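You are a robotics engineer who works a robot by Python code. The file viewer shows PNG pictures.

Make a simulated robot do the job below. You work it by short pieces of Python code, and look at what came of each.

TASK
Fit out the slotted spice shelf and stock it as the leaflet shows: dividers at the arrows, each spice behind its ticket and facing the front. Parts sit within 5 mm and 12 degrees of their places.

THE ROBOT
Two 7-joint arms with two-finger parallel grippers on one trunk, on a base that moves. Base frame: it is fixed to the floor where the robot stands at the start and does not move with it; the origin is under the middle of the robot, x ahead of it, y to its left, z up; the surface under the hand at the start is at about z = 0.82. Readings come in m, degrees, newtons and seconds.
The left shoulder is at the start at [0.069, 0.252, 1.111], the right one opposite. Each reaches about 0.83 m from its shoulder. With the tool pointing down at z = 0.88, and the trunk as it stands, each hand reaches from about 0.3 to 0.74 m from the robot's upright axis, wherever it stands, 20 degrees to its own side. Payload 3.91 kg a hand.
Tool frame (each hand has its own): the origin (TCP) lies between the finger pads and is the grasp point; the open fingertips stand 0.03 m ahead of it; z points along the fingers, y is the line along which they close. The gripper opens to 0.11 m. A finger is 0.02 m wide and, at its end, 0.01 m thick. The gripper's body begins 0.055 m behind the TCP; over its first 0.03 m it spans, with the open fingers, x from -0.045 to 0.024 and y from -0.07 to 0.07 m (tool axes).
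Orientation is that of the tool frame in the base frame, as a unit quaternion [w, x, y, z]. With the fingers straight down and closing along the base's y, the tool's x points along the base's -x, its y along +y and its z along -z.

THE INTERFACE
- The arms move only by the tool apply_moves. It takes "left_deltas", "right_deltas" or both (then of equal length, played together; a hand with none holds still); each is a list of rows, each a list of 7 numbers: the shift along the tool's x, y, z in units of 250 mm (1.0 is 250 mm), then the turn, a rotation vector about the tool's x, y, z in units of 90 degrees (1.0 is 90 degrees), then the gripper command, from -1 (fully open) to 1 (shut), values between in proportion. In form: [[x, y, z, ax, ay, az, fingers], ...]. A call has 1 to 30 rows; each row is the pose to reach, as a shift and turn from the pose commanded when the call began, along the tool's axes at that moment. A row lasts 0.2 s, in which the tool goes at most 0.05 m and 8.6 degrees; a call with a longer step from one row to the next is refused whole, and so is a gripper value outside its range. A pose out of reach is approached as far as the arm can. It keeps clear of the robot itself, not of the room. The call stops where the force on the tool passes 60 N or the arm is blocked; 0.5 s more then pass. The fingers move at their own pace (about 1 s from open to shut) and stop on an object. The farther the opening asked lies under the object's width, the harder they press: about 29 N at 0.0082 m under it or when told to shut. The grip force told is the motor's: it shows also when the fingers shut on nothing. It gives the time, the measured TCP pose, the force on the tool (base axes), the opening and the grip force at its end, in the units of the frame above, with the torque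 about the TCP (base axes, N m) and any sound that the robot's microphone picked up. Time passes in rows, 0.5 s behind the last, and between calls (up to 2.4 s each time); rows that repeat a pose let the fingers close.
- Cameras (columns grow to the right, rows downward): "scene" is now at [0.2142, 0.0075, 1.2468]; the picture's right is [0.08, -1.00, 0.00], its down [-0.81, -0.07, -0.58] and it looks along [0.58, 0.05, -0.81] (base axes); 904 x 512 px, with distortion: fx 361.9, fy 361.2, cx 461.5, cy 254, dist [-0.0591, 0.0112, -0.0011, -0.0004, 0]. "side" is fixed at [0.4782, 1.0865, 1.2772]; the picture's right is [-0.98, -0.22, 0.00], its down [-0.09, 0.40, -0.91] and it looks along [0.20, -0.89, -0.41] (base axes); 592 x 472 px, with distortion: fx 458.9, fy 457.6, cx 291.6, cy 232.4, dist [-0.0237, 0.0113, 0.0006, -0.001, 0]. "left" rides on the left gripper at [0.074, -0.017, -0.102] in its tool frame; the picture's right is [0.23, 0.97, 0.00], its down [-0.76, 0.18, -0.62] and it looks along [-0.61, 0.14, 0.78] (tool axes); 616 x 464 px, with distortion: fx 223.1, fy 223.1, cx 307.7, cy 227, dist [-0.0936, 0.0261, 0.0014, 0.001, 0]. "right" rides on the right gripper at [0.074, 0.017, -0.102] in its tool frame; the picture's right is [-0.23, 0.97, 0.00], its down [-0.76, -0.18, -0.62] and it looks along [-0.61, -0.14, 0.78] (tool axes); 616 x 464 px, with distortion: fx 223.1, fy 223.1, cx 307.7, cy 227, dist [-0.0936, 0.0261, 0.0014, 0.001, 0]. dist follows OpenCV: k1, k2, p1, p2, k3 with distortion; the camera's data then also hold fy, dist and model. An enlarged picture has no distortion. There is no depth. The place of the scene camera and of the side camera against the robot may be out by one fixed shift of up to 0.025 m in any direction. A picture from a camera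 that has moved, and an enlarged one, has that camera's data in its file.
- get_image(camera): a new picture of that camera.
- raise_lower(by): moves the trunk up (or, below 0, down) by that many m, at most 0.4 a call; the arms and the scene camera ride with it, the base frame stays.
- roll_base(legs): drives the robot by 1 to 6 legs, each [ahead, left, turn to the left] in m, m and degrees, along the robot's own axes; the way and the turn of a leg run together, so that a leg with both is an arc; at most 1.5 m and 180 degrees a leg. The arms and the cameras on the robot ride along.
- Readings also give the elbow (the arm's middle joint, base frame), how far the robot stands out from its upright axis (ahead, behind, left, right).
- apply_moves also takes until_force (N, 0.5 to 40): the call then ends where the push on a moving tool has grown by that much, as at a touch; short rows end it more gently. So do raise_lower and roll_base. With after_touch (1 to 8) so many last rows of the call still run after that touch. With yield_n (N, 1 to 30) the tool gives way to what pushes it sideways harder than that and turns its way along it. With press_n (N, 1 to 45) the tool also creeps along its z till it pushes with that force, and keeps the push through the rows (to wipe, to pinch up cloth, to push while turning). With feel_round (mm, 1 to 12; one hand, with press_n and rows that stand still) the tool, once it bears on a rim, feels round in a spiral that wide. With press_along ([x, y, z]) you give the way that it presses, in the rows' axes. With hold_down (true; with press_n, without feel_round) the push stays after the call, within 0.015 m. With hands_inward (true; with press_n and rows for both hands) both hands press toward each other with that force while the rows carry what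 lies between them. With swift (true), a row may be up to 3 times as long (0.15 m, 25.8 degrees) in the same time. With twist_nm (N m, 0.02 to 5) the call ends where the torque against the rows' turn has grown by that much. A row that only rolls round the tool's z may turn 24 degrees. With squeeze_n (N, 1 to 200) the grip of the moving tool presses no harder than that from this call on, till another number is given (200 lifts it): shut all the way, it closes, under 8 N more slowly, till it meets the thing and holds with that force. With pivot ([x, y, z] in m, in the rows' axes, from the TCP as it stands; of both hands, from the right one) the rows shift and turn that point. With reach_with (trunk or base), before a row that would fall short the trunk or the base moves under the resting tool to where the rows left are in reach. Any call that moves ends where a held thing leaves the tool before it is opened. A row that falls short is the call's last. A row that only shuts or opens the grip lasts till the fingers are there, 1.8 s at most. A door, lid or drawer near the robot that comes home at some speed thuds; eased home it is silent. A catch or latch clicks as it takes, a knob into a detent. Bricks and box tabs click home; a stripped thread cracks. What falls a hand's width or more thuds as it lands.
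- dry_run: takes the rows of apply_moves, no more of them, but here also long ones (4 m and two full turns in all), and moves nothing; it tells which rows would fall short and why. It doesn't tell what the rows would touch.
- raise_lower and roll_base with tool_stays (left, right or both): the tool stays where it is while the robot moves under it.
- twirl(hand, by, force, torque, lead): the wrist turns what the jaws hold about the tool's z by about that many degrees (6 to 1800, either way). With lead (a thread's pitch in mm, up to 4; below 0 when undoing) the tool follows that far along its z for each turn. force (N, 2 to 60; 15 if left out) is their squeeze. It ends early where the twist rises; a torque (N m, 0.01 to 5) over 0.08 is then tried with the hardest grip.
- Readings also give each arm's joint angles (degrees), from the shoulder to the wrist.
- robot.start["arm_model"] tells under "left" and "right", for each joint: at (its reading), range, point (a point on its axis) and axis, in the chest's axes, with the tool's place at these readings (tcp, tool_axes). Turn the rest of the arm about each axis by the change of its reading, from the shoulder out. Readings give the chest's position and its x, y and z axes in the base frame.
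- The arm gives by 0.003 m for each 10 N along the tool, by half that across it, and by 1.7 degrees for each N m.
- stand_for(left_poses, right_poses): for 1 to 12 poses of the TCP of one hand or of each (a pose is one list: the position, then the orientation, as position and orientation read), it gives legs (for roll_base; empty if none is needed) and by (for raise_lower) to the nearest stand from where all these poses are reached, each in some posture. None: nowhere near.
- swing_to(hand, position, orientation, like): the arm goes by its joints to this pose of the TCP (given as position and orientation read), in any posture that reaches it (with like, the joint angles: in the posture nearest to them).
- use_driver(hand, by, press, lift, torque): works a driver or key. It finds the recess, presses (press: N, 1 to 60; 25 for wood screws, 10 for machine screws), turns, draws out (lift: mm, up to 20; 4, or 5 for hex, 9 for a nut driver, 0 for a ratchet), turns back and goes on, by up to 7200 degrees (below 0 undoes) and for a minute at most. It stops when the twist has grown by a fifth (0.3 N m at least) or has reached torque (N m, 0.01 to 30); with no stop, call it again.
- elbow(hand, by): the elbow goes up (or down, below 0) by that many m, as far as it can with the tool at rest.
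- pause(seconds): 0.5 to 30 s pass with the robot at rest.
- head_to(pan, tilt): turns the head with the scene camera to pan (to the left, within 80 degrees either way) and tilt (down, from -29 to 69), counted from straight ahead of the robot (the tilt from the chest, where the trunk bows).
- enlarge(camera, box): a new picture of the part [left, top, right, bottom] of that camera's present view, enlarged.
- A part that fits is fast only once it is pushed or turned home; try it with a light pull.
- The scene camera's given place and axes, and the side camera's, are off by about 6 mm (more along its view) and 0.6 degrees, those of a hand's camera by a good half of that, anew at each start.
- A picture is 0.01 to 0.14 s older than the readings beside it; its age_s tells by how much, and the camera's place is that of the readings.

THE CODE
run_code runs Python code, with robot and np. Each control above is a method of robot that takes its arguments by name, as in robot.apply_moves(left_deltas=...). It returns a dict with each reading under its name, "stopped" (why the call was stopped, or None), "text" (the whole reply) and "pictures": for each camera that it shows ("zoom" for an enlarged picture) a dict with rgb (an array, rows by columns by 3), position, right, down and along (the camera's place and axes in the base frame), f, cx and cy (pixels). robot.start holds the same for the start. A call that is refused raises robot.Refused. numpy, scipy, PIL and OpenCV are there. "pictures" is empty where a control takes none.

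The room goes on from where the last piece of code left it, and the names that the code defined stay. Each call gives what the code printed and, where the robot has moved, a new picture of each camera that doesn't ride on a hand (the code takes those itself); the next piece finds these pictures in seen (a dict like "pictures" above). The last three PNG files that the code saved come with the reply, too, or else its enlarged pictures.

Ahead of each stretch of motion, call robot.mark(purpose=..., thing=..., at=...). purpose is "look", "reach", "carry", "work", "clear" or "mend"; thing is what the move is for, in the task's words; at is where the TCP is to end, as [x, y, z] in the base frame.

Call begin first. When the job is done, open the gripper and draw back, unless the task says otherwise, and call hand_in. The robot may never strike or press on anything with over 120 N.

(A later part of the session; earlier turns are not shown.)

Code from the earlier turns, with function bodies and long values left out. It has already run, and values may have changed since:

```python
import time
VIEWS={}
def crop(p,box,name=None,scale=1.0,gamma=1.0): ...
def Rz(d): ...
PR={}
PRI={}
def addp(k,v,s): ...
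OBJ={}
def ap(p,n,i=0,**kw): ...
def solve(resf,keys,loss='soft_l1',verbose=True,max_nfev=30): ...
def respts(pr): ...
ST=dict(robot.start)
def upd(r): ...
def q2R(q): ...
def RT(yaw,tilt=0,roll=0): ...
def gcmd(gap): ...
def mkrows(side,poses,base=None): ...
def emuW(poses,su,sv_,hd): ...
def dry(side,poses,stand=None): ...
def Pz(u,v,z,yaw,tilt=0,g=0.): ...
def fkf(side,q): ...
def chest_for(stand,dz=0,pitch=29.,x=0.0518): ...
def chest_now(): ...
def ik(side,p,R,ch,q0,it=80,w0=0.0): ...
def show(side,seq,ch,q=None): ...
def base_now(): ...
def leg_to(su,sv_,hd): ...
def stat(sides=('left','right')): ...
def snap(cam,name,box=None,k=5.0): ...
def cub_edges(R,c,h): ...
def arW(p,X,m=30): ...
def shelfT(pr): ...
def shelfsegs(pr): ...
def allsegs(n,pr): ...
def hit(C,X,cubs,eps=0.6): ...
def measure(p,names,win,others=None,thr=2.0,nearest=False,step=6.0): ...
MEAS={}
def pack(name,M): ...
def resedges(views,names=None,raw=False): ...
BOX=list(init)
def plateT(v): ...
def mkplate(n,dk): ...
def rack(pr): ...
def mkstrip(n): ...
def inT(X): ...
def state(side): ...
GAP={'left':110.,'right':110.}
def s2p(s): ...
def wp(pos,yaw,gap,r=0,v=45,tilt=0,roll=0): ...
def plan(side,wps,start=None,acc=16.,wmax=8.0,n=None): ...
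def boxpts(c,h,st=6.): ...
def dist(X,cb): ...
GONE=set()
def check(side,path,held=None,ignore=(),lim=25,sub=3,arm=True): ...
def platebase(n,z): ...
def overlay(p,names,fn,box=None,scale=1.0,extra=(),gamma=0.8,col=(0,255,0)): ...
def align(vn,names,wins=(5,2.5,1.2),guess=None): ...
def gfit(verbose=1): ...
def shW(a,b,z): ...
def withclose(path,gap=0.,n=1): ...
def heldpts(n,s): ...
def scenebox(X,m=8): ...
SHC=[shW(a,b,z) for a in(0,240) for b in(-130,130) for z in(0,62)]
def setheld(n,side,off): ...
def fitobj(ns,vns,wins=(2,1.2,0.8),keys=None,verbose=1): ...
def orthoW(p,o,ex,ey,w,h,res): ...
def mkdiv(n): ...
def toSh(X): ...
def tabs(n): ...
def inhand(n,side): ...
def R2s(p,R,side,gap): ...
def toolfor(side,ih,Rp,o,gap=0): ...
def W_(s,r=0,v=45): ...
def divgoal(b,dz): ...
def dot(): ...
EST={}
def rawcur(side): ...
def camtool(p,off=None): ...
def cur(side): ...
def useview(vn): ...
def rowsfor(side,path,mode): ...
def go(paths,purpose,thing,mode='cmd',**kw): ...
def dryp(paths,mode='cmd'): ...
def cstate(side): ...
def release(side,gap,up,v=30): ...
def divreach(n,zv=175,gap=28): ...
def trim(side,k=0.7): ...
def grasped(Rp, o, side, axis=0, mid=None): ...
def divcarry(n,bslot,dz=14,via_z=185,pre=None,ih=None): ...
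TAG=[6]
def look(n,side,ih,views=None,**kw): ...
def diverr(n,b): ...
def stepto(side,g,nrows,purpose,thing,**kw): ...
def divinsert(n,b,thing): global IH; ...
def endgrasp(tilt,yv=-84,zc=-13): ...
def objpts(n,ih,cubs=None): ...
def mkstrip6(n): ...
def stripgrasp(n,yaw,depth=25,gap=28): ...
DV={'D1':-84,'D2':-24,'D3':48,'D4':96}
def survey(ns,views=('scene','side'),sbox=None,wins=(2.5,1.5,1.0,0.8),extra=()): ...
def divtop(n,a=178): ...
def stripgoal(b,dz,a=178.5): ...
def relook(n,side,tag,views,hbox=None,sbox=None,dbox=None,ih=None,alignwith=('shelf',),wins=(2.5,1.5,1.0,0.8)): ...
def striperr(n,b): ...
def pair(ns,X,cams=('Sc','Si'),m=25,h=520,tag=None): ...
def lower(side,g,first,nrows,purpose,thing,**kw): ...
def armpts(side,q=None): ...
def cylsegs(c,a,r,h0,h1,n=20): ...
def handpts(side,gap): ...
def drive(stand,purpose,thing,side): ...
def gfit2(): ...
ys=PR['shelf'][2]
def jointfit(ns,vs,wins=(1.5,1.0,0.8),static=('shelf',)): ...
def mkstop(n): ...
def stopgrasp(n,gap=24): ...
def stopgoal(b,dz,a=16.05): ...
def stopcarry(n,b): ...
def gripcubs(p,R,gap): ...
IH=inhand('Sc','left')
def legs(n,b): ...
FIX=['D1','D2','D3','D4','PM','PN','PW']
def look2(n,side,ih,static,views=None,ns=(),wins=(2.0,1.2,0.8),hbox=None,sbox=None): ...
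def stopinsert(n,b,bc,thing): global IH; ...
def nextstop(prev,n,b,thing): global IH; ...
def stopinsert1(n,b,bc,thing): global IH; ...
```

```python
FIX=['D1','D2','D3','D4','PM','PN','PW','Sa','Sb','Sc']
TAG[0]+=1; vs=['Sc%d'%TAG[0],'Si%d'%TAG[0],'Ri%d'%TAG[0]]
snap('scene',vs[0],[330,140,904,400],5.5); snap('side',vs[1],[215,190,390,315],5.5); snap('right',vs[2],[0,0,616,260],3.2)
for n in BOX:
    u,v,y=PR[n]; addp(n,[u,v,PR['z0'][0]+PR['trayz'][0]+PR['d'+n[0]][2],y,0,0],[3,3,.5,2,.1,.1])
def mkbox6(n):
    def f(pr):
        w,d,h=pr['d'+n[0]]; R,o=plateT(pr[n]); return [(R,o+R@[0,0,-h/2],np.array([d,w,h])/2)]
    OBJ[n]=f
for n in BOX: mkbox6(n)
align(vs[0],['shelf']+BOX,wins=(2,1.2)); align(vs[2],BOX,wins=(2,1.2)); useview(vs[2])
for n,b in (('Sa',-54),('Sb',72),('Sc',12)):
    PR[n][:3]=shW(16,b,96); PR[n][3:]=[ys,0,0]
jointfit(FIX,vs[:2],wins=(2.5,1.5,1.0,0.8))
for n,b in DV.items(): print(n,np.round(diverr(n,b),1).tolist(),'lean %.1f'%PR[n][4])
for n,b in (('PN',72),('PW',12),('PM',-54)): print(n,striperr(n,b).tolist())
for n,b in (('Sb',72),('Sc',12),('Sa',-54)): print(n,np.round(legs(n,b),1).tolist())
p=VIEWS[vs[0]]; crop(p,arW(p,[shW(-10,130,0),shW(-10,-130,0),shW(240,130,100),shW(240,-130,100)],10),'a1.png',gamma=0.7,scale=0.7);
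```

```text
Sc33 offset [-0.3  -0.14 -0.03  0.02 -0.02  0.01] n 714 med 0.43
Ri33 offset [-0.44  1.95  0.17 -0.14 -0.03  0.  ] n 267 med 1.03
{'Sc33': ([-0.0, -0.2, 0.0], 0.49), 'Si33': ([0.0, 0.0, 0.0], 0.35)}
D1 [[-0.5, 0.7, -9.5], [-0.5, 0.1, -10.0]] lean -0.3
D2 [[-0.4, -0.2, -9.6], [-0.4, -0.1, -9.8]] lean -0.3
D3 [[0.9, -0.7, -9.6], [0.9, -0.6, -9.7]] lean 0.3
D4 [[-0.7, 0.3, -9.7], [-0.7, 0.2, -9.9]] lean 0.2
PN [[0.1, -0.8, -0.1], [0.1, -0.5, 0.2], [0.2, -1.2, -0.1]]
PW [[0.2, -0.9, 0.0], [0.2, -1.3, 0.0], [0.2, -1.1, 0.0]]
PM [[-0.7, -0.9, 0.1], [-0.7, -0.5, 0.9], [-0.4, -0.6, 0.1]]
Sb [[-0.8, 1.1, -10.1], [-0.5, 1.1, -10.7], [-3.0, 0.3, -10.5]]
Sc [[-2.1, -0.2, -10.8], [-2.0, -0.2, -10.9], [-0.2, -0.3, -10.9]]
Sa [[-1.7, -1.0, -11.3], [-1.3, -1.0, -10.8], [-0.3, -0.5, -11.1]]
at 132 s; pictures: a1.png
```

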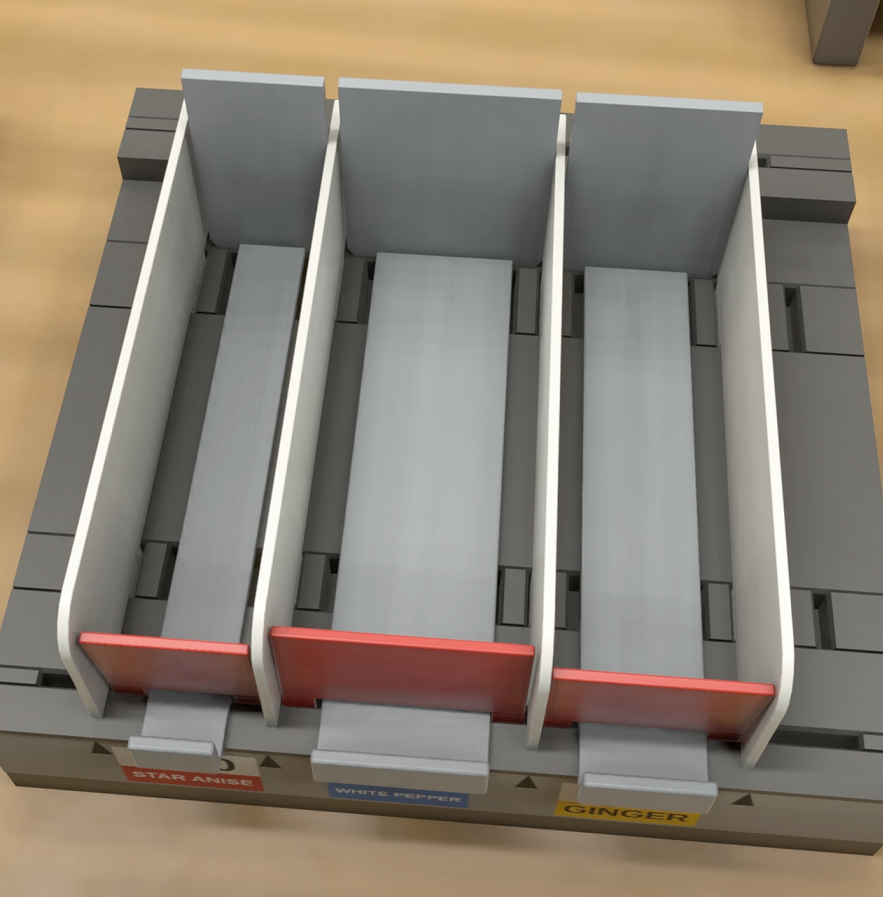

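```python
for n,b,ln_ in (('Sa',-54,-3.2),('Sb',72,-3.2),('Sc',12,3.2)):
    PR[n][:3]=shW(16+np.sin(np.radians(ln_))*51,b,95.8); PR[n][3:]=[ys,ln_,0]
jointfit(['Sa','Sb','Sc'],vs[:2],wins=(1.2,0.8),static=['shelf']+FIX[:7])
for n,b in (('Sb',72),('Sc',12),('Sa',-54)): print(n,np.round(legs(n,b),1).tolist(),'lean %.1f'%PR[n][4])
pair(['Sa','Sb','Sc'],[shW(-10,100,50),shW(-10,-90,50),shW(30,100,110),shW(30,-90,110)],h=330)
LANE={'R':72,'B':12,'Y':-54}; ZS_=52.5
def boxgoal(n,a,dz,db=0): return Rz(PR['shelf'][2]),shW(a,LANE[n[0]]+db,ZS_+PR['d'+n[0]][2]+dz)
def boxgrasp(n,yoff,depth=22,slack=9,shift=(0,0)):
    R,o=plateT(PR[n]); w,d,h=PR['d'+n[0]]; size=w if yoff%180==0 else d
    return np.array([*(o+R@[shift[0],shift[1],30-depth]),PR[n][3]+yoff,0,0,size+2*slack])
def boxreach(n,yoff,zv,**kw):
    s=cstate('right'); g=boxgrasp(n,yoff,**kw); top=max(g[2]+45,205)
    a=g.copy(); a[2]=max(zv,top+15); b=g.copy(); b[2]=top-15
    w=[W_(a,r=35),W_(b,r=8,v=35),W_(g,v=22)]
    if s[2]<zv-10: u=s.copy(); u[2]=zv; u[:2]+=0.1*(g[:2]-s[:2]); u[3]+=0.05*(g[3]-s[3]); w=[W_(u,r=25)]+w
    return plan('right',w,start=s)
trim('right',0.5)
pb=boxreach('R3',90,225,depth=16); check('right',pb,lim=30); dryp({'right':pb}); print(np.round(pb))
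```

```text
{'Sc33': ([0.0, -0.2, 0.0], 0.48), 'Si33': ([0.0, 0.0, 0.0], 0.33)}
Sb [[-0.3, 0.8, -10.2], [-0.4, 0.8, -10.8], [-3.0, 0.1, -10.6]] lean -2.7
Sc [[-1.9, -0.5, -10.2], [-2.0, -0.5, -10.1], [2.3, -0.4, -10.4]] lean 4.3
Sa [[0.6, -1.2, -11.6], [0.3, -1.2, -10.8], [-2.6, -0.4, -11.3]] lean -3.1
  rows 10 clear: {('finger', 'R3'): (9.0, 10.0), ('finger', 'Y3'): (21.4, 10.0), ('finger', 'Y2'): (28.5, 10.0)}
  dry: every row is in reach
[[  78. -348.  230.   -0.   -0.    0.   70.]
 [ 102. -362.  229.    1.   -0.    0.   69.]
 [ 138. -384.  228.    2.   -0.    0.   69.]
 [ 177. -407.  227.    3.   -0.    0.   68.]
 [ 214. -428.  222.    4.   -0.    0.   67.]
 [ 223. -434.  192.    4.    0.    0.   67.]
 [ 223. -434.  169.    4.    0.    0.   67.]
 [ 223. -434.  147.    4.    0.    0.   67.]
 [ 223. -434.  125.    4.    0.    0.   67.]
 [ 223. -434.  114.    4.    0.    0.   67.]]
at 132 s; pictures: scene, side, a1.png
```

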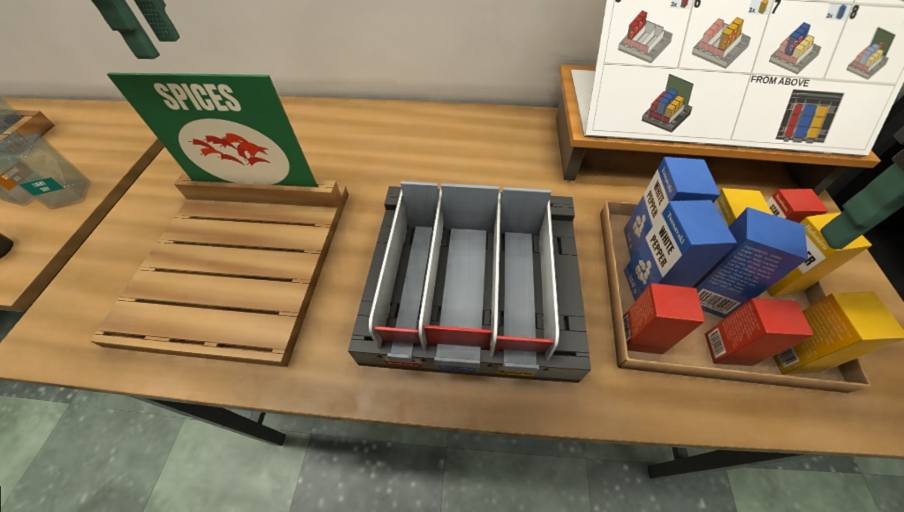

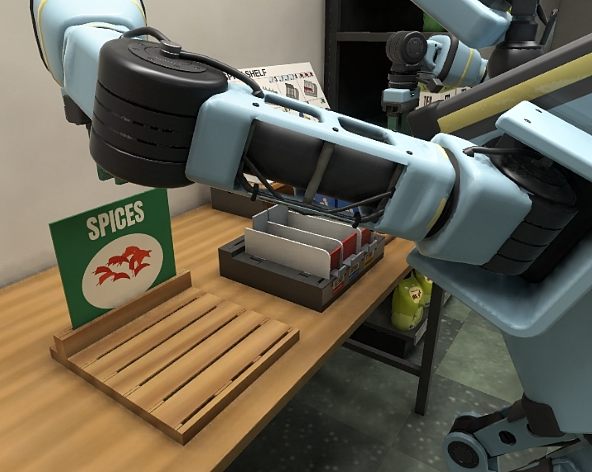

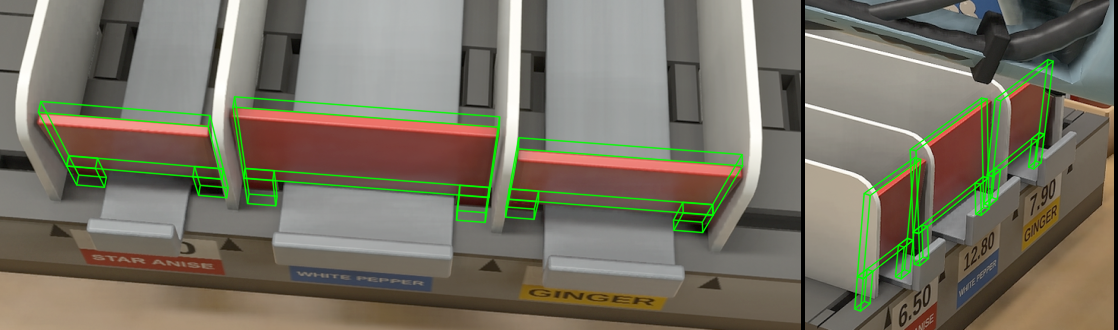

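```python
for n,b,ln_ in (('Sa',-54,-6.5),('Sb',72,-6.5),('Sc',12,-0.5)):
    PR[n][:3]=shW(16+np.sin(np.radians(ln_))*51,b,95.8); PR[n][3:]=[ys,ln_,0]
jointfit(['Sa','Sb','Sc'],vs[:2],wins=(1.2,0.8),static=['shelf']+FIX[:7])
for n,b in (('Sb',72),('Sc',12),('Sa',-54)): print(n,np.round(legs(n,b),1).tolist(),'lean %.1f'%PR[n][4])
pair(['Sa','Sb','Sc'],[shW(-10,100,50),shW(-10,-90,50),shW(30,100,110),shW(30,-90,110)],h=330)
```

```text
{'Sc33': ([-0.0, -0.2, 0.0], 0.49), 'Si33': ([0.0, 0.0, 0.0], 0.31)}
Sb [[0.5, 0.4, -10.0], [0.6, 0.4, -10.6], [-5.8, -0.3, -10.7]] lean -6.5
Sc [[-1.6, -0.3, -10.2], [-1.5, -0.3, -10.3], [-0.5, -0.3, -10.3]] lean 1.1
Sa [[1.0, -1.1, -11.3], [0.9, -1.1, -10.4], [-5.5, -0.2, -11.2]] lean -6.7
at 132 s; pictures: a1.png
```

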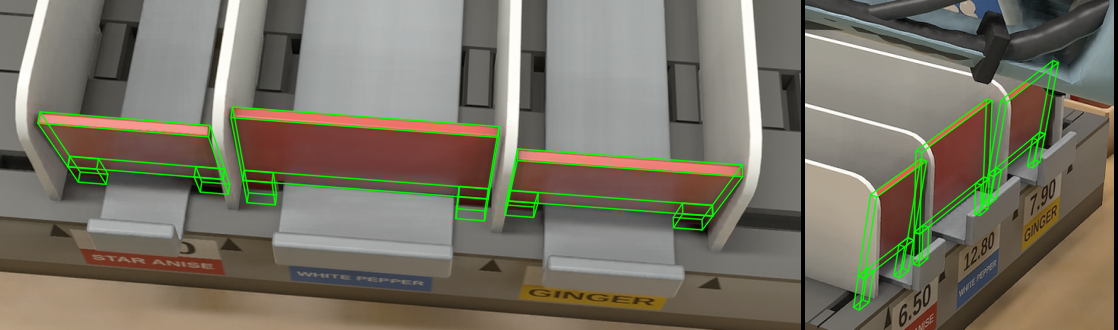

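```python
def boxpick(n,yoff,thing,zv,**kw):
    pb=boxreach(n,yoff,zv,**kw); check('right',pb,lim=12)
    if not dryp({'right':pb}): return None
    size=PR['d'+n[0]][0 if yoff%180==0 else 1]
    r=go({'right':withclose(pb,size-5.5)},'reach',thing); trim('right',0.3); GONE.add(n)
    return grasped(*plateT(PR[n]),'right',axis=1 if yoff%180==0 else 0)
def boxcarry(n,ih,a,yoff,zb,zh,db=0,rise=None):
    # zb: height of the box's bottom in transit, zh: at the hover (both over the table frame)
    s=cstate('right'); gp=toolfor('right',ih,*boxgoal(n,a,zh-ZS_-PR['z0'][0],db),gap=s[6]); gp[3]+=360*np.round((yoff-gp[3])/360)
    u=s.copy(); u[2]=gp[2]+(zb-zh); c=gp.copy(); c[2]=u[2]; hz=u[2]-s[2]
    w=[W_(u,r=rise or 22,v=45),W_(c,r=min(30,zb-zh-2)),W_(gp,v=20)]
    pf=plan('right',w,start=s); pc_=pf.copy(); pc_[:,6]+=5.5; check('right',pc_[1:],held=(objpts(n,ih),0),lim=20); return pf
def boxerr(n,a):
    R,o=plateT(PR[n]); h=PR['d'+n[0]][2]; e=toSh([o+R@[0,0,-h],o])-[[a,LANE[n[0]],ZS_],[a,LANE[n[0]],ZS_+h]]
    return 'bottom',np.round(e[0],1).tolist(),'top',np.round(e[1],1).tolist(),'yaw',round(float((PR[n][3]-ys+180)%360-180),1)
PLACED=[]
def boxlook(n,ih): return look2(n,'right',ih,['shelf']+FIX+PLACED,views=('right','scene'),sbox=scenebox(SHC+[shW(180,0,300),shW(20,-60,240),shW(20,90,240)]))
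IH=boxpick('R3',90,'star anise box 1',225,depth=13)
pf=boxcarry('R3',IH,149.5,90,172,138)
if dryp({'right':pf}):
    r=go({'right':pf},'carry','star anise box 1'); trim('right',0.3); ih0=IH
    IH=boxlook('R3',IH); print(boxerr('R3',149.5),np.round(IH[1]-ih0[1],1))
    pair(['R3'],[shW(110,105,100),shW(110,40,100),shW(190,105,240),shW(190,40,240)],cams=('Sc','Ri'),h=400)
```

```text
rows 10 clear: {('finger', 'R3'): (9.0, 10.0)}
  dry: every row is in reach
reach right t 135.5 stop: None at [ 223.  -434.6  116.2] err [ 0.  -0.7 -0.8] rot-cmd [ 0.26 -0.07  0.16] gap 48.6 grip 17.0 F [0.2 0.1 0.3] T [ 0.   -0.01  0.  ] q [114  58 -82  79  87 -94  17]
  rows 17 clear: {('held', 'PN'): (7.0, 17.0), ('held', 'PW'): (10.5, 17.0), ('held', 'Y2'): (16.1, 1.0)}
  dry: every row is in reach
carry right t 139.7 stop: None at [149.2  64.4 249.1] err [-1.1 -0.3  0.6] rot-cmd [-0.07 -0.05  0.08] gap 48.5 grip 16.6 F [-0.3  0.7 -0.8] T [ 0.   -0.01  0.  ] q [132   0 -84  74 102 -99 -14]
Ri34 offset [ 1.32 -2.02  0.09  0.57  0.11  0.22] n 208 med 1.3
Sc34 offset [ 0.   -0.15  0.13  0.03  0.02  0.01] n 824 med 0.51
{'Ri34': ([0.8, 1.1, 1.3], 1.35), 'Sc34': ([-0.0, -0.0, 0.1], 0.53)}
('bottom', [-0.9, 1.0, 84.5], 'top', [-1.9, 1.4, 84.5], 'yaw', 0.1) [-0.5  2.   1.6]
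at 140 s; pictures: scene, side, a1.png
```

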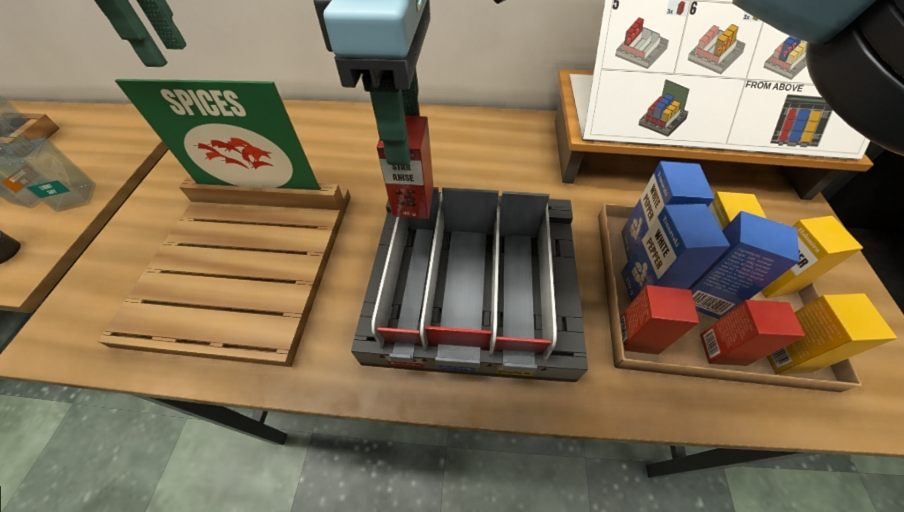

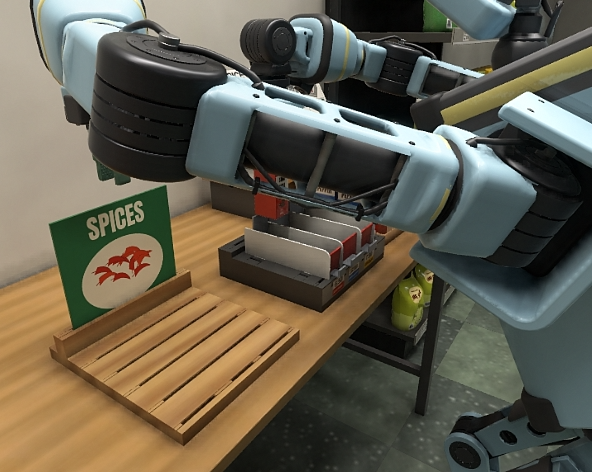

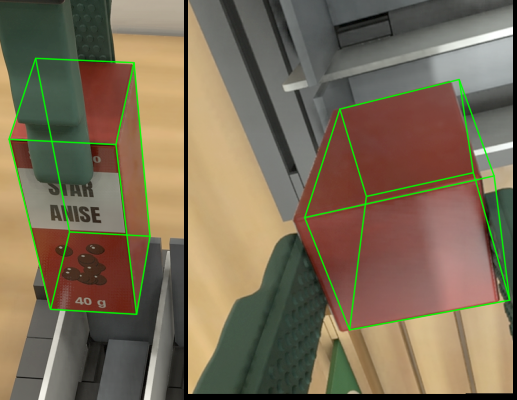

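```python
PR['v_Ri34'][:]=0; EST['right']=(ST['t'],)+camtool(VIEWS['Ri34']); setheld('R3','right',ih0)
p=VIEWS['Ri34']; overlay(p,['R3','shelf','D3','D4','D2','PN','PW','Sb','Sc'],'a1.png',box=arW(p,[shW(0,100,50),shW(0,-30,100),shW(240,130,60),shW(240,-30,100),shW(125,90,230),shW(175,90,230)],20),scale=0.9,gamma=0.7);
```

```text
at 140 s; pictures: a1.png
```

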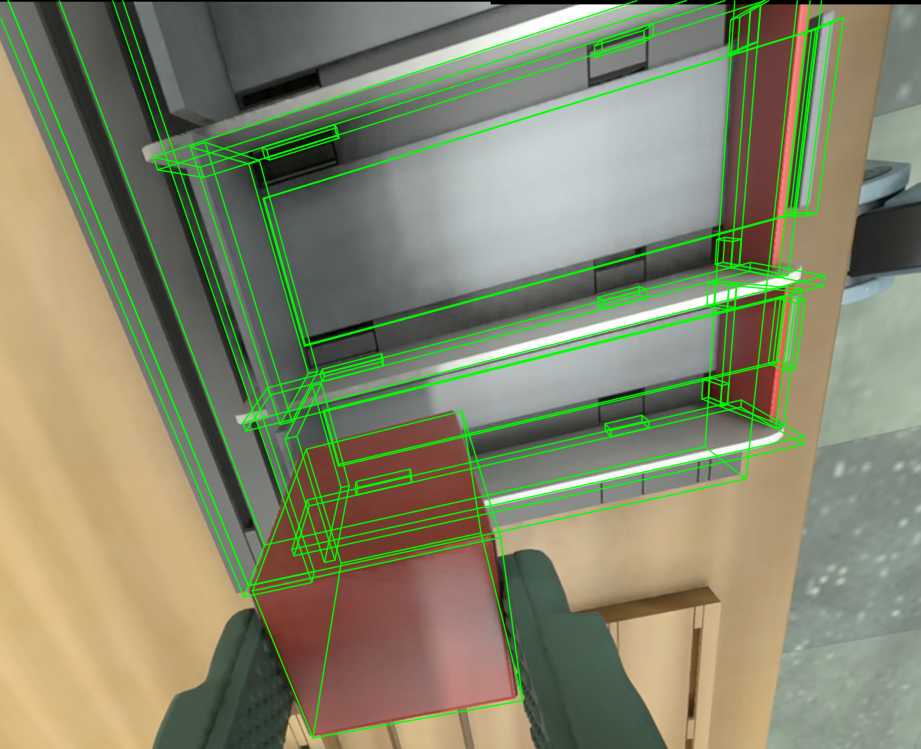

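```python
def align2(vn,names,rng=3.0,prior=1.5):
    k='v_'+vn; keep=PRI[k][1].copy(); best=None
    for gx,gy in [(0,0)]+[(rng*np.cos(t),rng*np.sin(t)) for t in np.arange(6)*np.pi/3]:
        PR[k][:]=[gx,gy,0,0,0,0]; PRI[k][1][:]=[prior*2]*3+[.08]*3
        for w in (1.8,1.2):
            MEAS[vn]={}; pack(vn,measure(VIEWS[vn],names,w,nearest=w<1.3,step=12)); solve(resedges([vn]),[k],loss='cauchy',verbose=0,max_nfev=5)
        x=resedges([vn],raw=True)(PR); sc=np.sum(np.exp(-0.5*(x/0.8)**2))
        if best is None or sc>best[0]: best=(sc,PR[k].copy(),np.median(np.abs(x)))
        if np.median(np.abs(x))<0.5 and len(x)>60: best=(sc,PR[k].copy(),np.median(np.abs(x))); break
    PR[k][:]=best[1]; MEAS[vn]={}; pack(vn,measure(VIEWS[vn],names,0.8,nearest=True)); PRI[k][1][:]=keep
    print(vn,'offset',np.round(best[1],2),'score %.0f med %.2f'%(best[0],best[2]))
t=time.time(); align2('Ri34',['shelf']+FIX); print(time.time()-t)
PR['R3'][:]=[223.9-0.9,-434,100.05,-85.5,0,0]; align2('Ri33',[b for b in BOX if b!='R3']); setheld('R3','right',ih0)
RV=['R0','R1v','R2v','Ri19','Ri20','Ri21','Ri33','Ri34']
for v in RV: PRI['v_'+v][1][:]=[.8,.8,.8,.05,.05,.05]
solve(resedges(RV,['shelf']+[b for b in BOX if b!='R3']+['D1','D2','D3','D4']),['c_right']+['v_'+v for v in RV],loss='cauchy',verbose=2,max_nfev=6); dot()
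```

```text
Ri34 offset [-2.44  2.4  -0.26  0.06  0.07 -0.02] score 233 med 0.47
3.3006622791290283
Ri33 offset [-0.15  3.09 -0.37  0.05 -0.02  0.02] score 166 med 0.47
c_right [ 1.31  0.53  4.26 -0.05  0.07 -0.16] +- [0.31 0.32 0.31 0.04 0.03 0.03]
v_R0 [-0.27  0.5  -0.24 -0.03  0.01 -0.03] +- [0.35 0.33 0.36 0.03 0.04 0.03]
v_R1v [-0.01  0.83 -0.19  0.01 -0.03  0.03] +- [0.34 0.34 0.33 0.04 0.04 0.03]
v_R2v [-1.32  0.38  0.58  0.02  0.02 -0.02] +- [0.42 0.37 0.65 0.05 0.05 0.04]
v_Ri19 [-1.12  0.27  0.47  0.01  0.02 -0.  ] +- [0.43 0.38 0.71 0.05 0.05 0.05]
v_Ri20 [-1.18 -0.05  0.45  0.04  0.03  0.03] +- [0.35 0.33 0.35 0.04 0.05 0.03]
v_Ri21 [-1.64  0.83 -0.39  0.01  0.02 -0.02] +- [0.33 0.32 0.34 0.04 0.04 0.03]
v_Ri33 [-0.43  2.26 -0.33  0.05 -0.01  0.03] +- [0.33 0.35 0.35 0.04 0.04 0.03]
v_Ri34 [-1.78  2.08 -0.37  0.06  0.04 -0.01] +- [0.38 0.35 0.39 0.05 0.05 0.04]
at 140 s; pictures: dot.png
```

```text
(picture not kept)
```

```python
def boxlook(n,ih):
    TAG[0]+=1; vr,vsn='Ri%d'%TAG[0],'Sc%d'%TAG[0]; static=['shelf']+FIX+PLACED
    setheld(n,'right',ih); snap('right',vr,[0,0,616,260],3.2); snap('scene',vsn,scenebox(SHC+[shW(180,0,300),shW(20,-60,240),shW(20,90,240)]),5.0)
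    for v in (vr,vsn): VIEWS[v]['objs']=[o for o in OBJ]
    align2(vr,static); useview(vr); setheld(n,'right',ih); align(vsn,static,wins=(1.5,1.2))
    jointfit([n],[vr,vsn],wins=(2,1.2,0.8),static=static); useview(vr); return inhand(n,'right')
useview('Ri34'); align2('Ri34',['shelf']+FIX); useview('Ri34'); setheld('R3','right',ih0)
jointfit(['R3'],['Ri34','Sc34'],wins=(2,1.2,0.8),static=['shelf']+FIX); useview('Ri34'); IH=inhand('R3','right'); print(boxerr('R3',149.5),np.round(IH[1]-ih0[1],1))
def boxlower(n,a,thing,db=0,first=3):
    global IH
    g=toolfor('right',IH,*boxgoal(n,a,-1.0,db),gap=GAP['right']); lower('right',g,first,8,'carry',thing,until_force=4)
    IH=boxlook(n,IH); print(boxerr(n,a))
boxlower('R3',149.5,'star anise box 1'); dot()
```

```text
Ri34 offset [-1.71  2.06 -0.25  0.06  0.05 -0.03] score 234 med 0.46
{'Ri34': ([-1.4, 1.7, -0.3], 0.44), 'Sc34': ([-0.1, 0.0, 0.1], 0.54)}
('bottom', [-1.1, 1.2, 84.2], 'top', [-2.3, 1.2, 84.2], 'yaw', 0.1) [0.2 0.  0.2]
carry right t 144.1 stop: stopped in row 9 (right hand): the force on the tool changed by as much as was asked; the commanded pose now lies on the row's line, as far along as the tool got at [150.6  63.  165.3] err [-0.  -1.8  1.5] rot-cmd [ 0.   -0.16  0.24] gap 48.5 grip 16.8 F [ 0.6  0.1 -0.6] T [ 0.02  0.04 -0.02] q [125   1 -89  78  97 -92 -13]
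Ri35 offset [ 0.04  2.89 -0.62 -0.03  0.05 -0.08] score 145 med 0.65
Sc35 offset [ 0.06 -0.23  0.05  0.02  0.02  0.01] n 781 med 0.49
{'Ri35': ([-0.0, 2.7, -0.7], 0.6), 'Sc35': ([0.0, -0.1, 0.0], 0.49)}
('bottom', [1.2, 0.8, 0.0], 'top', [0.4, 0.5, 0.0], 'yaw', -0.2)
at 144 s; pictures: scene, side, dot.png
```

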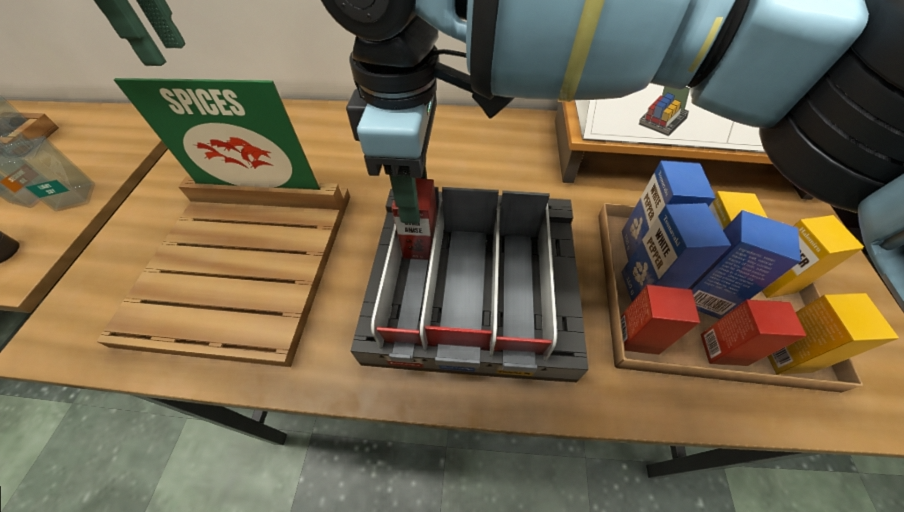

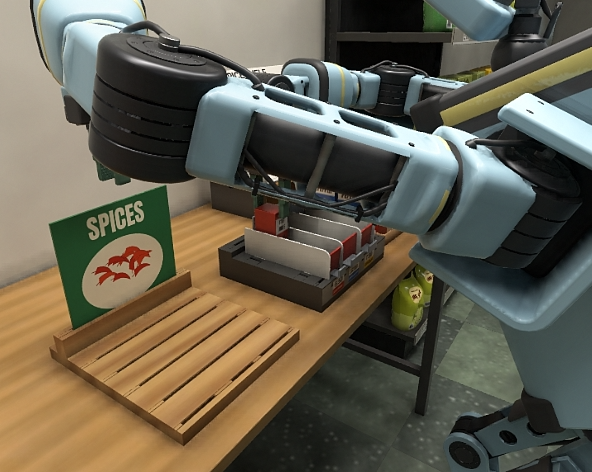

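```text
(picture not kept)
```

```python
BIAS={'left':np.array([0.5,-0.1,0]),'right':np.array([-0.7,2.0,-0.3])}
def cur(side):
    if EST.get(side,(None,))[0]!=ST['t']:
        p=robot.get_image(camera=side)['pictures'][side]; p['cam']=side; a,R=camtool(p); EST[side]=(ST['t'],0.75*a+0.25*rawcur(side)[0]+BIAS[side],R)
    return EST[side][1].copy(),EST[side][2].copy()
def align2(vn,names,rng=2.5,prior=1.5):
    k='v_'+vn; keep=PRI[k][1].copy(); best=None; b0=BIAS[VIEWS[vn]['cam']]; PRI[k][0][:3]=b0
    for gx,gy in [(0,0)]+[(rng*np.cos(t),rng*np.sin(t)) for t in np.arange(6)*np.pi/3]:
        PR[k][:]=[b0[0]+gx,b0[1]+gy,b0[2],0,0,0]; PRI[k][1][:]=[prior*2]*3+[.08]*3
        for w in (1.8,1.2):
            MEAS[vn]={}; pack(vn,measure(VIEWS[vn],names,w,nearest=w<1.3,step=12)); solve(resedges([vn]),[k],loss='cauchy',verbose=0,max_nfev=5)
        x=resedges([vn],raw=True)(PR); sc=np.sum(np.exp(-0.5*(x/0.8)**2))
        if best is None or sc>best[0]: best=(sc,PR[k].copy(),np.median(np.abs(x)))
        if np.median(np.abs(x))<0.5 and len(x)>60: best=(sc,PR[k].copy(),np.median(np.abs(x))); break
    PR[k][:]=best[1]; MEAS[vn]={}; pack(vn,measure(VIEWS[vn],names,0.8,nearest=True)); PRI[k][1][:]=keep
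    print(vn,'offset',np.round(best[1][:3],1),'score %.0f med %.2f'%(best[0],best[2]))
def boxrelease(n,thing,extra=12,up=40):
    GONE.discard(n); PLACED.append(n); trim('right',0.3)
    pa=release('right',ST['right_finger_gap']*1000+extra,up,v=35); check('right',pa,lim=5)
    r=go({'right':pa},'clear',thing); trim('right',0.3)
def boxover(n,yoff,a,thing,zv,zb,zh,**kw):
    global IH,ih0
    IH=boxpick(n,yoff,thing,zv,**kw)
    if IH is None or ST['right_grasp_force']<8: return False
    pf=boxcarry(n,IH,a,yoff,zb,zh)
    if not dryp({'right':pf}): return False
    r=go({'right':pf},'carry',thing); trim('right',0.3); ih0=IH
    IH=boxlook(n,IH); print(boxerr(n,a),np.round(IH[1]-ih0[1],1)); return True
boxrelease('R3','star anise box 1')
boxover('R1',90,44.5,'star anise box 2',225,150,112)
pair(['R1'],[shW(0,105,100),shW(0,40,100),shW(80,105,220),shW(80,40,220)],cams=('Sc','Ri'),h=300)
```

```text
rows 4 clear: {('finger', 'PN'): (3.1, 1.0)}
clear right t 145.5 stop: None at [151.3  65.2 204.5] err [ 0.4 -0.2 -0.4] rot-cmd [-0.   -0.17  0.21] gap 60.5 grip 0.0 F [-0.8 -0.2 -0.4] T [-0.01 -0.01  0.01] q [128   0 -86  76  99 -96 -13]
  rows 18 clear: {('finger', 'R1'): (9.0, 18.0)}
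  dry: every row is in reach
reach right t 149.9 stop: None at [  59.1 -218.6  108.2] err [0.1 0.3 0.2] rot-cmd [ 0.22 -0.01 -0.03] gap 48.6 grip 14.3 F [-0.2  0.6  0.6] T [0.   0.   0.02] q [ 113   54  -84  128   89  -93 -103]
  rows 16 clear: {('held', 'D3'): (6.5, 16.0), ('held', 'D4'): (6.6, 16.0), ('held', 'Sc'): (16.6, 16.0), ('held', 'Sb'): (16.7, 16.0)}
  dry: every row is in reach
carry right t 153.7 stop: None at [ 45.3  67.3 215.2] err [-0.1  1.6  0.7] rot-cmd [-0.09  0.19  0.12] gap 48.6 grip 16.7 F [-0.1 -0.7  0. ] T [0.04 0.01 0.  ] q [138   4 -91  98 109 -88   4]
Ri36 offset [-1.8  0.9 -0.4] score 216 med 0.47
Sc36 offset [-0.05 -0.07 -0.11  0.02 -0.   -0.02] n 778 med 0.47
{'Ri36': ([-1.6, 0.9, -0.4], 0.47), 'Sc36': ([-0.1, -0.0, -0.2], 0.51)}
('bottom', [-0.7, -1.3, 58.0], 'top', [-0.7, -0.2, 58.0], 'yaw', 0.0) [ 0.5 -0.2  0.1]
at 154 s; pictures: scene, side, a1.png
```

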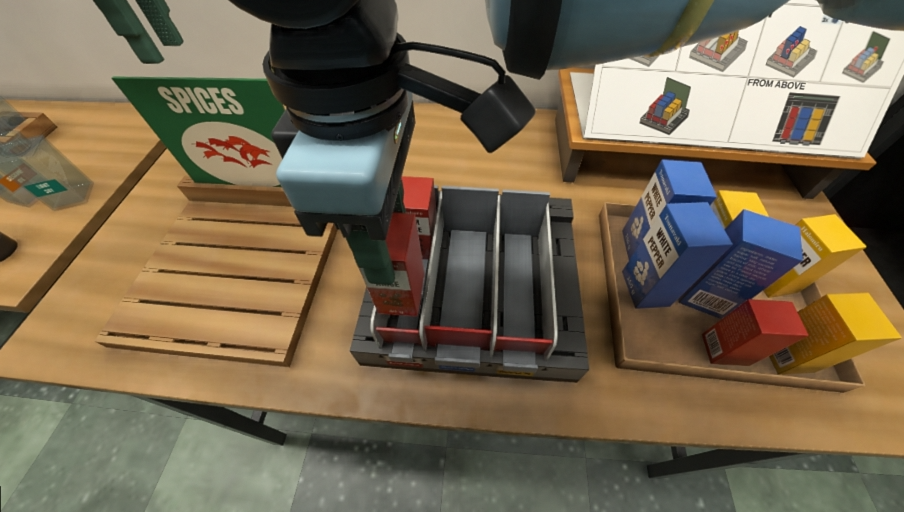

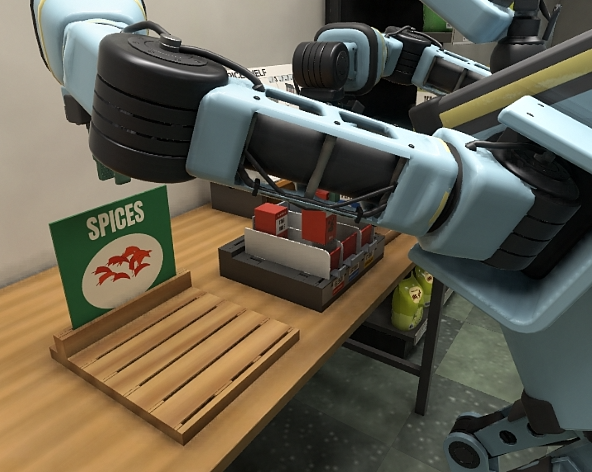

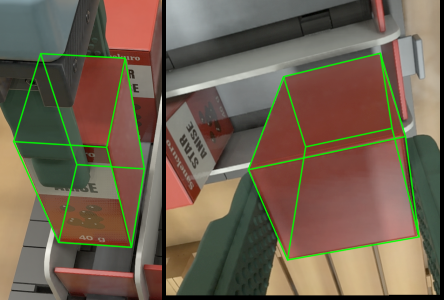

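```python
boxlower('R1',44.5,'star anise box 2')
if abs(boxerr('R1',44.5)[1][2])<1.5: boxrelease('R1','star anise box 2')
for sh in (0,5,10):
  for dep in (14,20):
    g=boxgrasp('R2',0,depth=dep,slack=0,shift=(sh,0)); R=RT(*g[3:6]); hp=handpts('right',g[6])
    print(sh,dep,np.round(g[:3]),{n:round(min(dist(g[:3]+v@R.T,OBJ[n](PR)[0]).min() for v in hp.values()),1) for n in('B3','B1','Y1')})
dot()
```

```text
carry right t 156.6 stop: None at [ 46.3  66.9 156.6] err [1.1 0.8 0.8] rot-cmd [ 0.22  0.2  -0.26] gap 48.6 grip 16.3 F [-0.1  0.2  1.8] T [-0.   -0.04  0.03] q [132   4 -96 101 103 -82   6]
Ri37 offset [-1.7  1.8  0.3] score 158 med 0.67
Sc37 offset [-0.14 -0.07 -0.07  0.03 -0.01 -0.03] n 701 med 0.5
{'Ri37': ([-1.7, 1.8, 0.4], 0.7), 'Sc37': ([-0.1, 0.0, -0.0], 0.51)}
('bottom', [0.5, 0.8, 0.3], 'top', [0.5, 0.4, 0.3], 'yaw', -0.4)
  rows 4 clear: {}
clear right t 158.0 stop: None at [ 46.1  65.7 196.2] err [ 0.4 -0.7 -0.9] rot-cmd [ 0.17  0.02 -0.13] gap 60.5 grip 0.0 F [-0.6  0.5 -0.1] T [-0.05 -0.02  0.03] q [135   4 -92 100 106 -86   5]
0 14 [  49. -328.  116.] {'B3': np.float64(6.3), 'B1': np.float64(40.7), 'Y1': np.float64(38.8)}
0 20 [  49. -328.  110.] {'B3': np.float64(6.3), 'B1': np.float64(37.1), 'Y1': np.float64(38.8)}
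5 14 [  49. -323.  116.] {'B3': np.float64(7.0), 'B1': np.float64(37.0), 'Y1': np.float64(43.8)}
5 20 [  49. -323.  110.] {'B3': np.float64(7.0), 'B1': np.float64(33.0), 'Y1': np.float64(43.8)}
10 14 [  49. -318.  116.] {'B3': np.float64(8.8), 'B1': np.float64(33.6), 'Y1': np.float64(48.8)}
10 20 [  49. -318.  110.] {'B3': np.float64(8.8), 'B1': np.float64(29.2), 'Y1': np.float64(48.8)}
at 158 s; pictures: scene, side, dot.png
```

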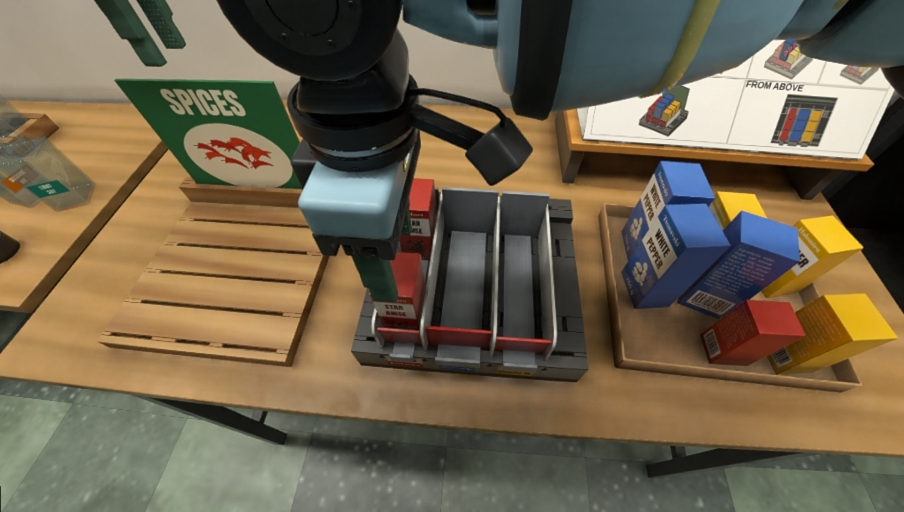

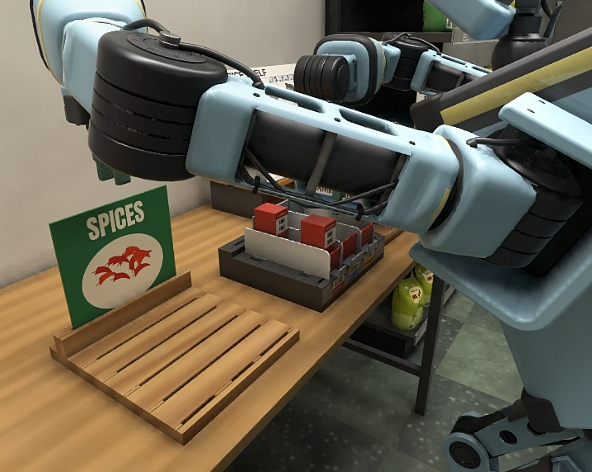

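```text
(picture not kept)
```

```python
def traylook(names):
    TAG[0]+=1; vr='Ri%d'%TAG[0]; snap('right',vr,[0,0,616,280],3.2); align2(vr,names); useview(vr); return vr
def tightpick(n,yoff,thing,zv,off,**kw):
    s=cstate('right'); g=boxgrasp(n,yoff,**kw); pre=g.copy(); pre[2]=PR[n][2]+38; pre[:2]+=off
    a=pre.copy(); a[2]=max(zv,pre[2]+25); b=pre.copy(); b[2]=min(a[2]-18,max(pre[2]+5,185)); w=[W_(a,r=25),W_(b,r=5,v=35),W_(pre,v=25)]
    if s[2]<zv-10: u=s.copy(); u[2]=zv; u[:2]+=0.1*(g[:2]-s[:2]); u[3]+=0.05*(g[3]-s[3]); w=[W_(u,r=25)]+w
    pb=plan('right',w,start=s); check('right',pb,lim=14)
    if not dryp({'right':pb}): return None
    go({'right':pb},'reach',thing); trim('right',0.3); vr=traylook([b for b in BOX if b not in PLACED]); print('hover err',np.round(state('right')-pre,1)); return g,vr
g,vr=tightpick('R2',0,'star anise box 3',210,[-6,0],depth=18,slack=4.5,shift=(12,0))
overlay(VIEWS[vr],['R2','B3','Y1'],'a1.png',scale=0.4);
```

```text
rows 13 clear: {('finger', 'R2'): (8.0, 13.0), ('finger', 'B3'): (10.9, 12.3)}
  dry: every row is in reach
reach right t 161.2 stop: None at [  43.3 -315.5  136.5] err [ 0.6  0.2 -1.6] rot-cmd [ 0.11  0.17 -0.14] gap 48.1 grip 0.1 F [-1.1  0.5  0.2] T [ 0.   -0.01 -0.01] q [130  72 -97 130  95 -91 -32]
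Ri38 offset [-1.7  1.5  1.5] score 85 med 0.69
hover err [ 0.2 -0.8 -0.3 -0.1 -0.1 -0.2  0. ]
at 161 s; pictures: scene, side, a1.png
```

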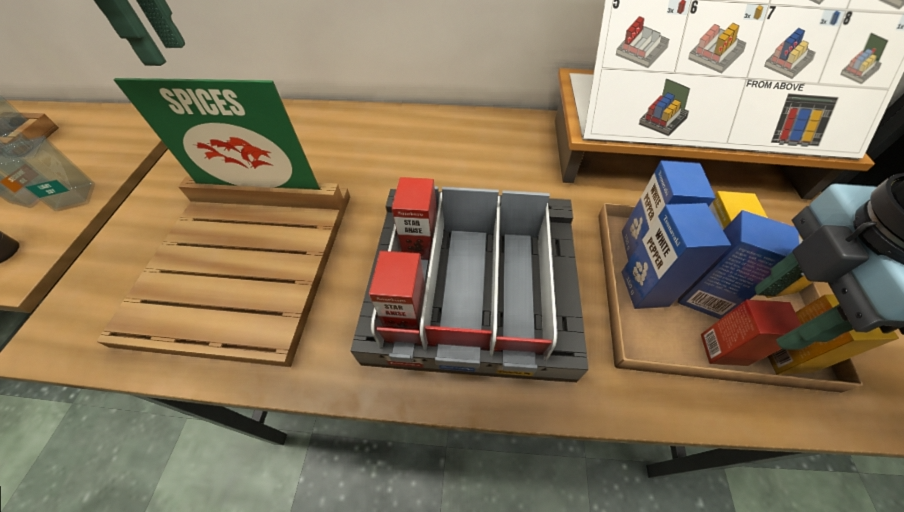

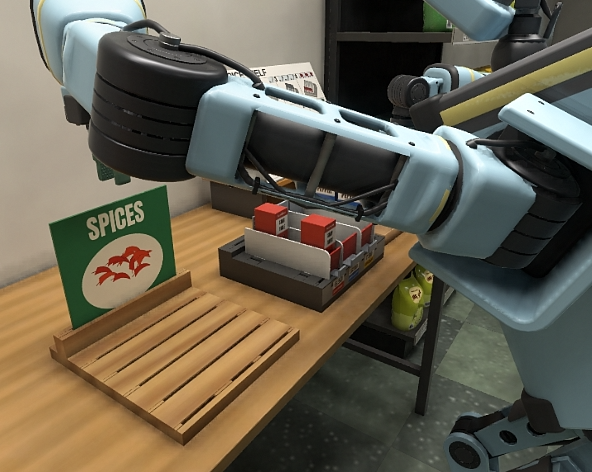

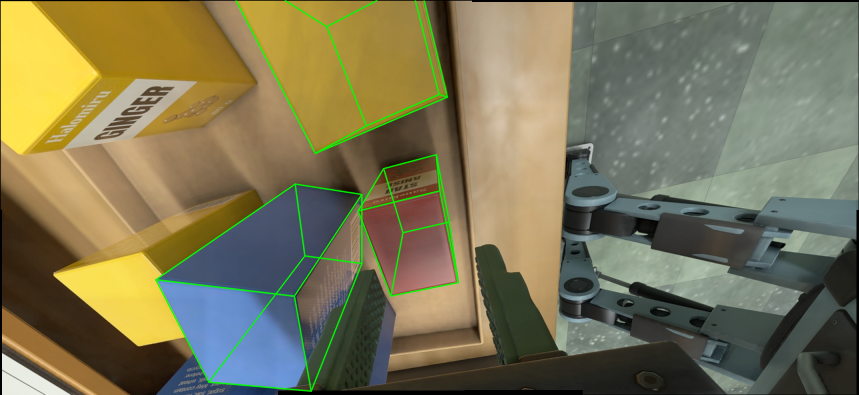

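```python
def resurvey(ns):
    TAG[0]+=1; v='Sc%d'%TAG[0]; snap('scene',v,scenebox(SHC+[shW(180,0,200),shW(20,-60,200),shW(20,90,200)]),5.0); align(v,['shelf']+FIX,wins=(1.5,1.2))
    for n in ns:
        z=PR['z0'][0]+ZS_+PR['d'+n[0]][2]; PR[n][2]=z; PR[n][4:]=0; PRI[n][0][:]=PR[n]; PRI[n][1][:]=[3,3,.3,3,.2,.2]
    fitobj(ns,[v],wins=(2.5,1.5,1.0,0.8),verbose=0)
    for n in ns: print(n,np.round(toSh(PR[n][:3])[:2]-[0,LANE[n[0]]],1),'yaw %.1f'%((PR[n][3]-ys+180)%360-180))
    return v
resurvey(['R1','R3']); amid=(toSh(PR['R1'][:3])[0]+toSh(PR['R3'][:3])[0])/2
def finishpick(n,yoff,g,thing):
    s=cstate('right'); a=g.copy(); a[2]=s[2]-2; size=PR['d'+n[0]][0 if yoff%180==0 else 1]
    pb=plan('right',[W_(a,r=2,v=8),W_(g,v=14)],start=s); check('right',pb,lim=8)
    go({'right':withclose(pb,size-5.5)},'reach',thing); trim('right',0.3); GONE.add(n)
    return grasped(*plateT(PR[n]),'right',axis=1 if yoff%180==0 else 0)
def boxbring(n,yoff,a,thing,zb,zh,**kw):
    global IH,ih0
    pf=boxcarry(n,IH,a,yoff,zb,zh,**kw)
    if not dryp({'right':pf}): return False
    r=go({'right':pf},'carry',thing); trim('right',0.3); ih0=IH
    IH=boxlook(n,IH); print(boxerr(n,a),np.round(IH[1]-ih0[1],1)); return True
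IH=finishpick('R2',0,g,'star anise box 3'); boxbring('R2',0,amid,'star anise box 3',178,155)
pair(['R2','R1','R3'],[shW(20,105,130),shW(20,40,130),shW(170,105,260),shW(170,40,260)],cams=('Sc','Ri'),h=340)
```

```text
Sc39 offset [ 0.07 -0.15  0.07  0.02  0.03  0.  ] n 746 med 0.46
R1 [45.5  1.3] yaw -0.3
R3 [150.5   0.7] yaw -0.5
  rows 3 clear: {('finger', 'R2'): (4.5, 3.0), ('finger', 'B3'): (5.4, 3.0)}
reach right t 162.7 stop: None at [  48.6 -313.6  112.7] err [-0.   2.1  0.6] rot-cmd [ 0.04  0.14 -0.16] gap 38.6 grip 15.9 F [ 0.3 -0.3  0.2] T [ 0.02 -0.01  0.01] q [126  71 -98 128  92 -88 -32]
  rows 17 clear: {('held', 'R3'): (7.2, 17.0), ('held', 'R1'): (7.3, 17.0), ('finger', 'B3'): (11.9, 1.0)}
  dry: every row is in reach
carry right t 166.7 stop: None at [113.7  63.9 260.6] err [ 0.9 -1.2 -1.3] rot-cmd [ 0.01 -0.16  0.07] gap 38.6 grip 15.6 F [-0.   0.1 -0.6] T [ 0.    0.   -0.02] q [ 148    1 -100   82  120  -86   77]
Ri40 offset [ 1.   2.6 -0.6] score 184 med 0.49
Sc40 offset [ 0.09 -0.06  0.06  0.02  0.02 -0.01] n 829 med 0.53
{'Ri40': ([0.0, 2.9, -1.0], 0.64), 'Sc40': ([0.2, -0.2, 0.2], 0.54)}
('bottom', [3.7, -0.7, 98.1], 'top', [3.8, -0.8, 98.1], 'yaw', -0.1) [-1.6 -0.2  1.1]
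at 167 s; pictures: scene, side, a1.png
```

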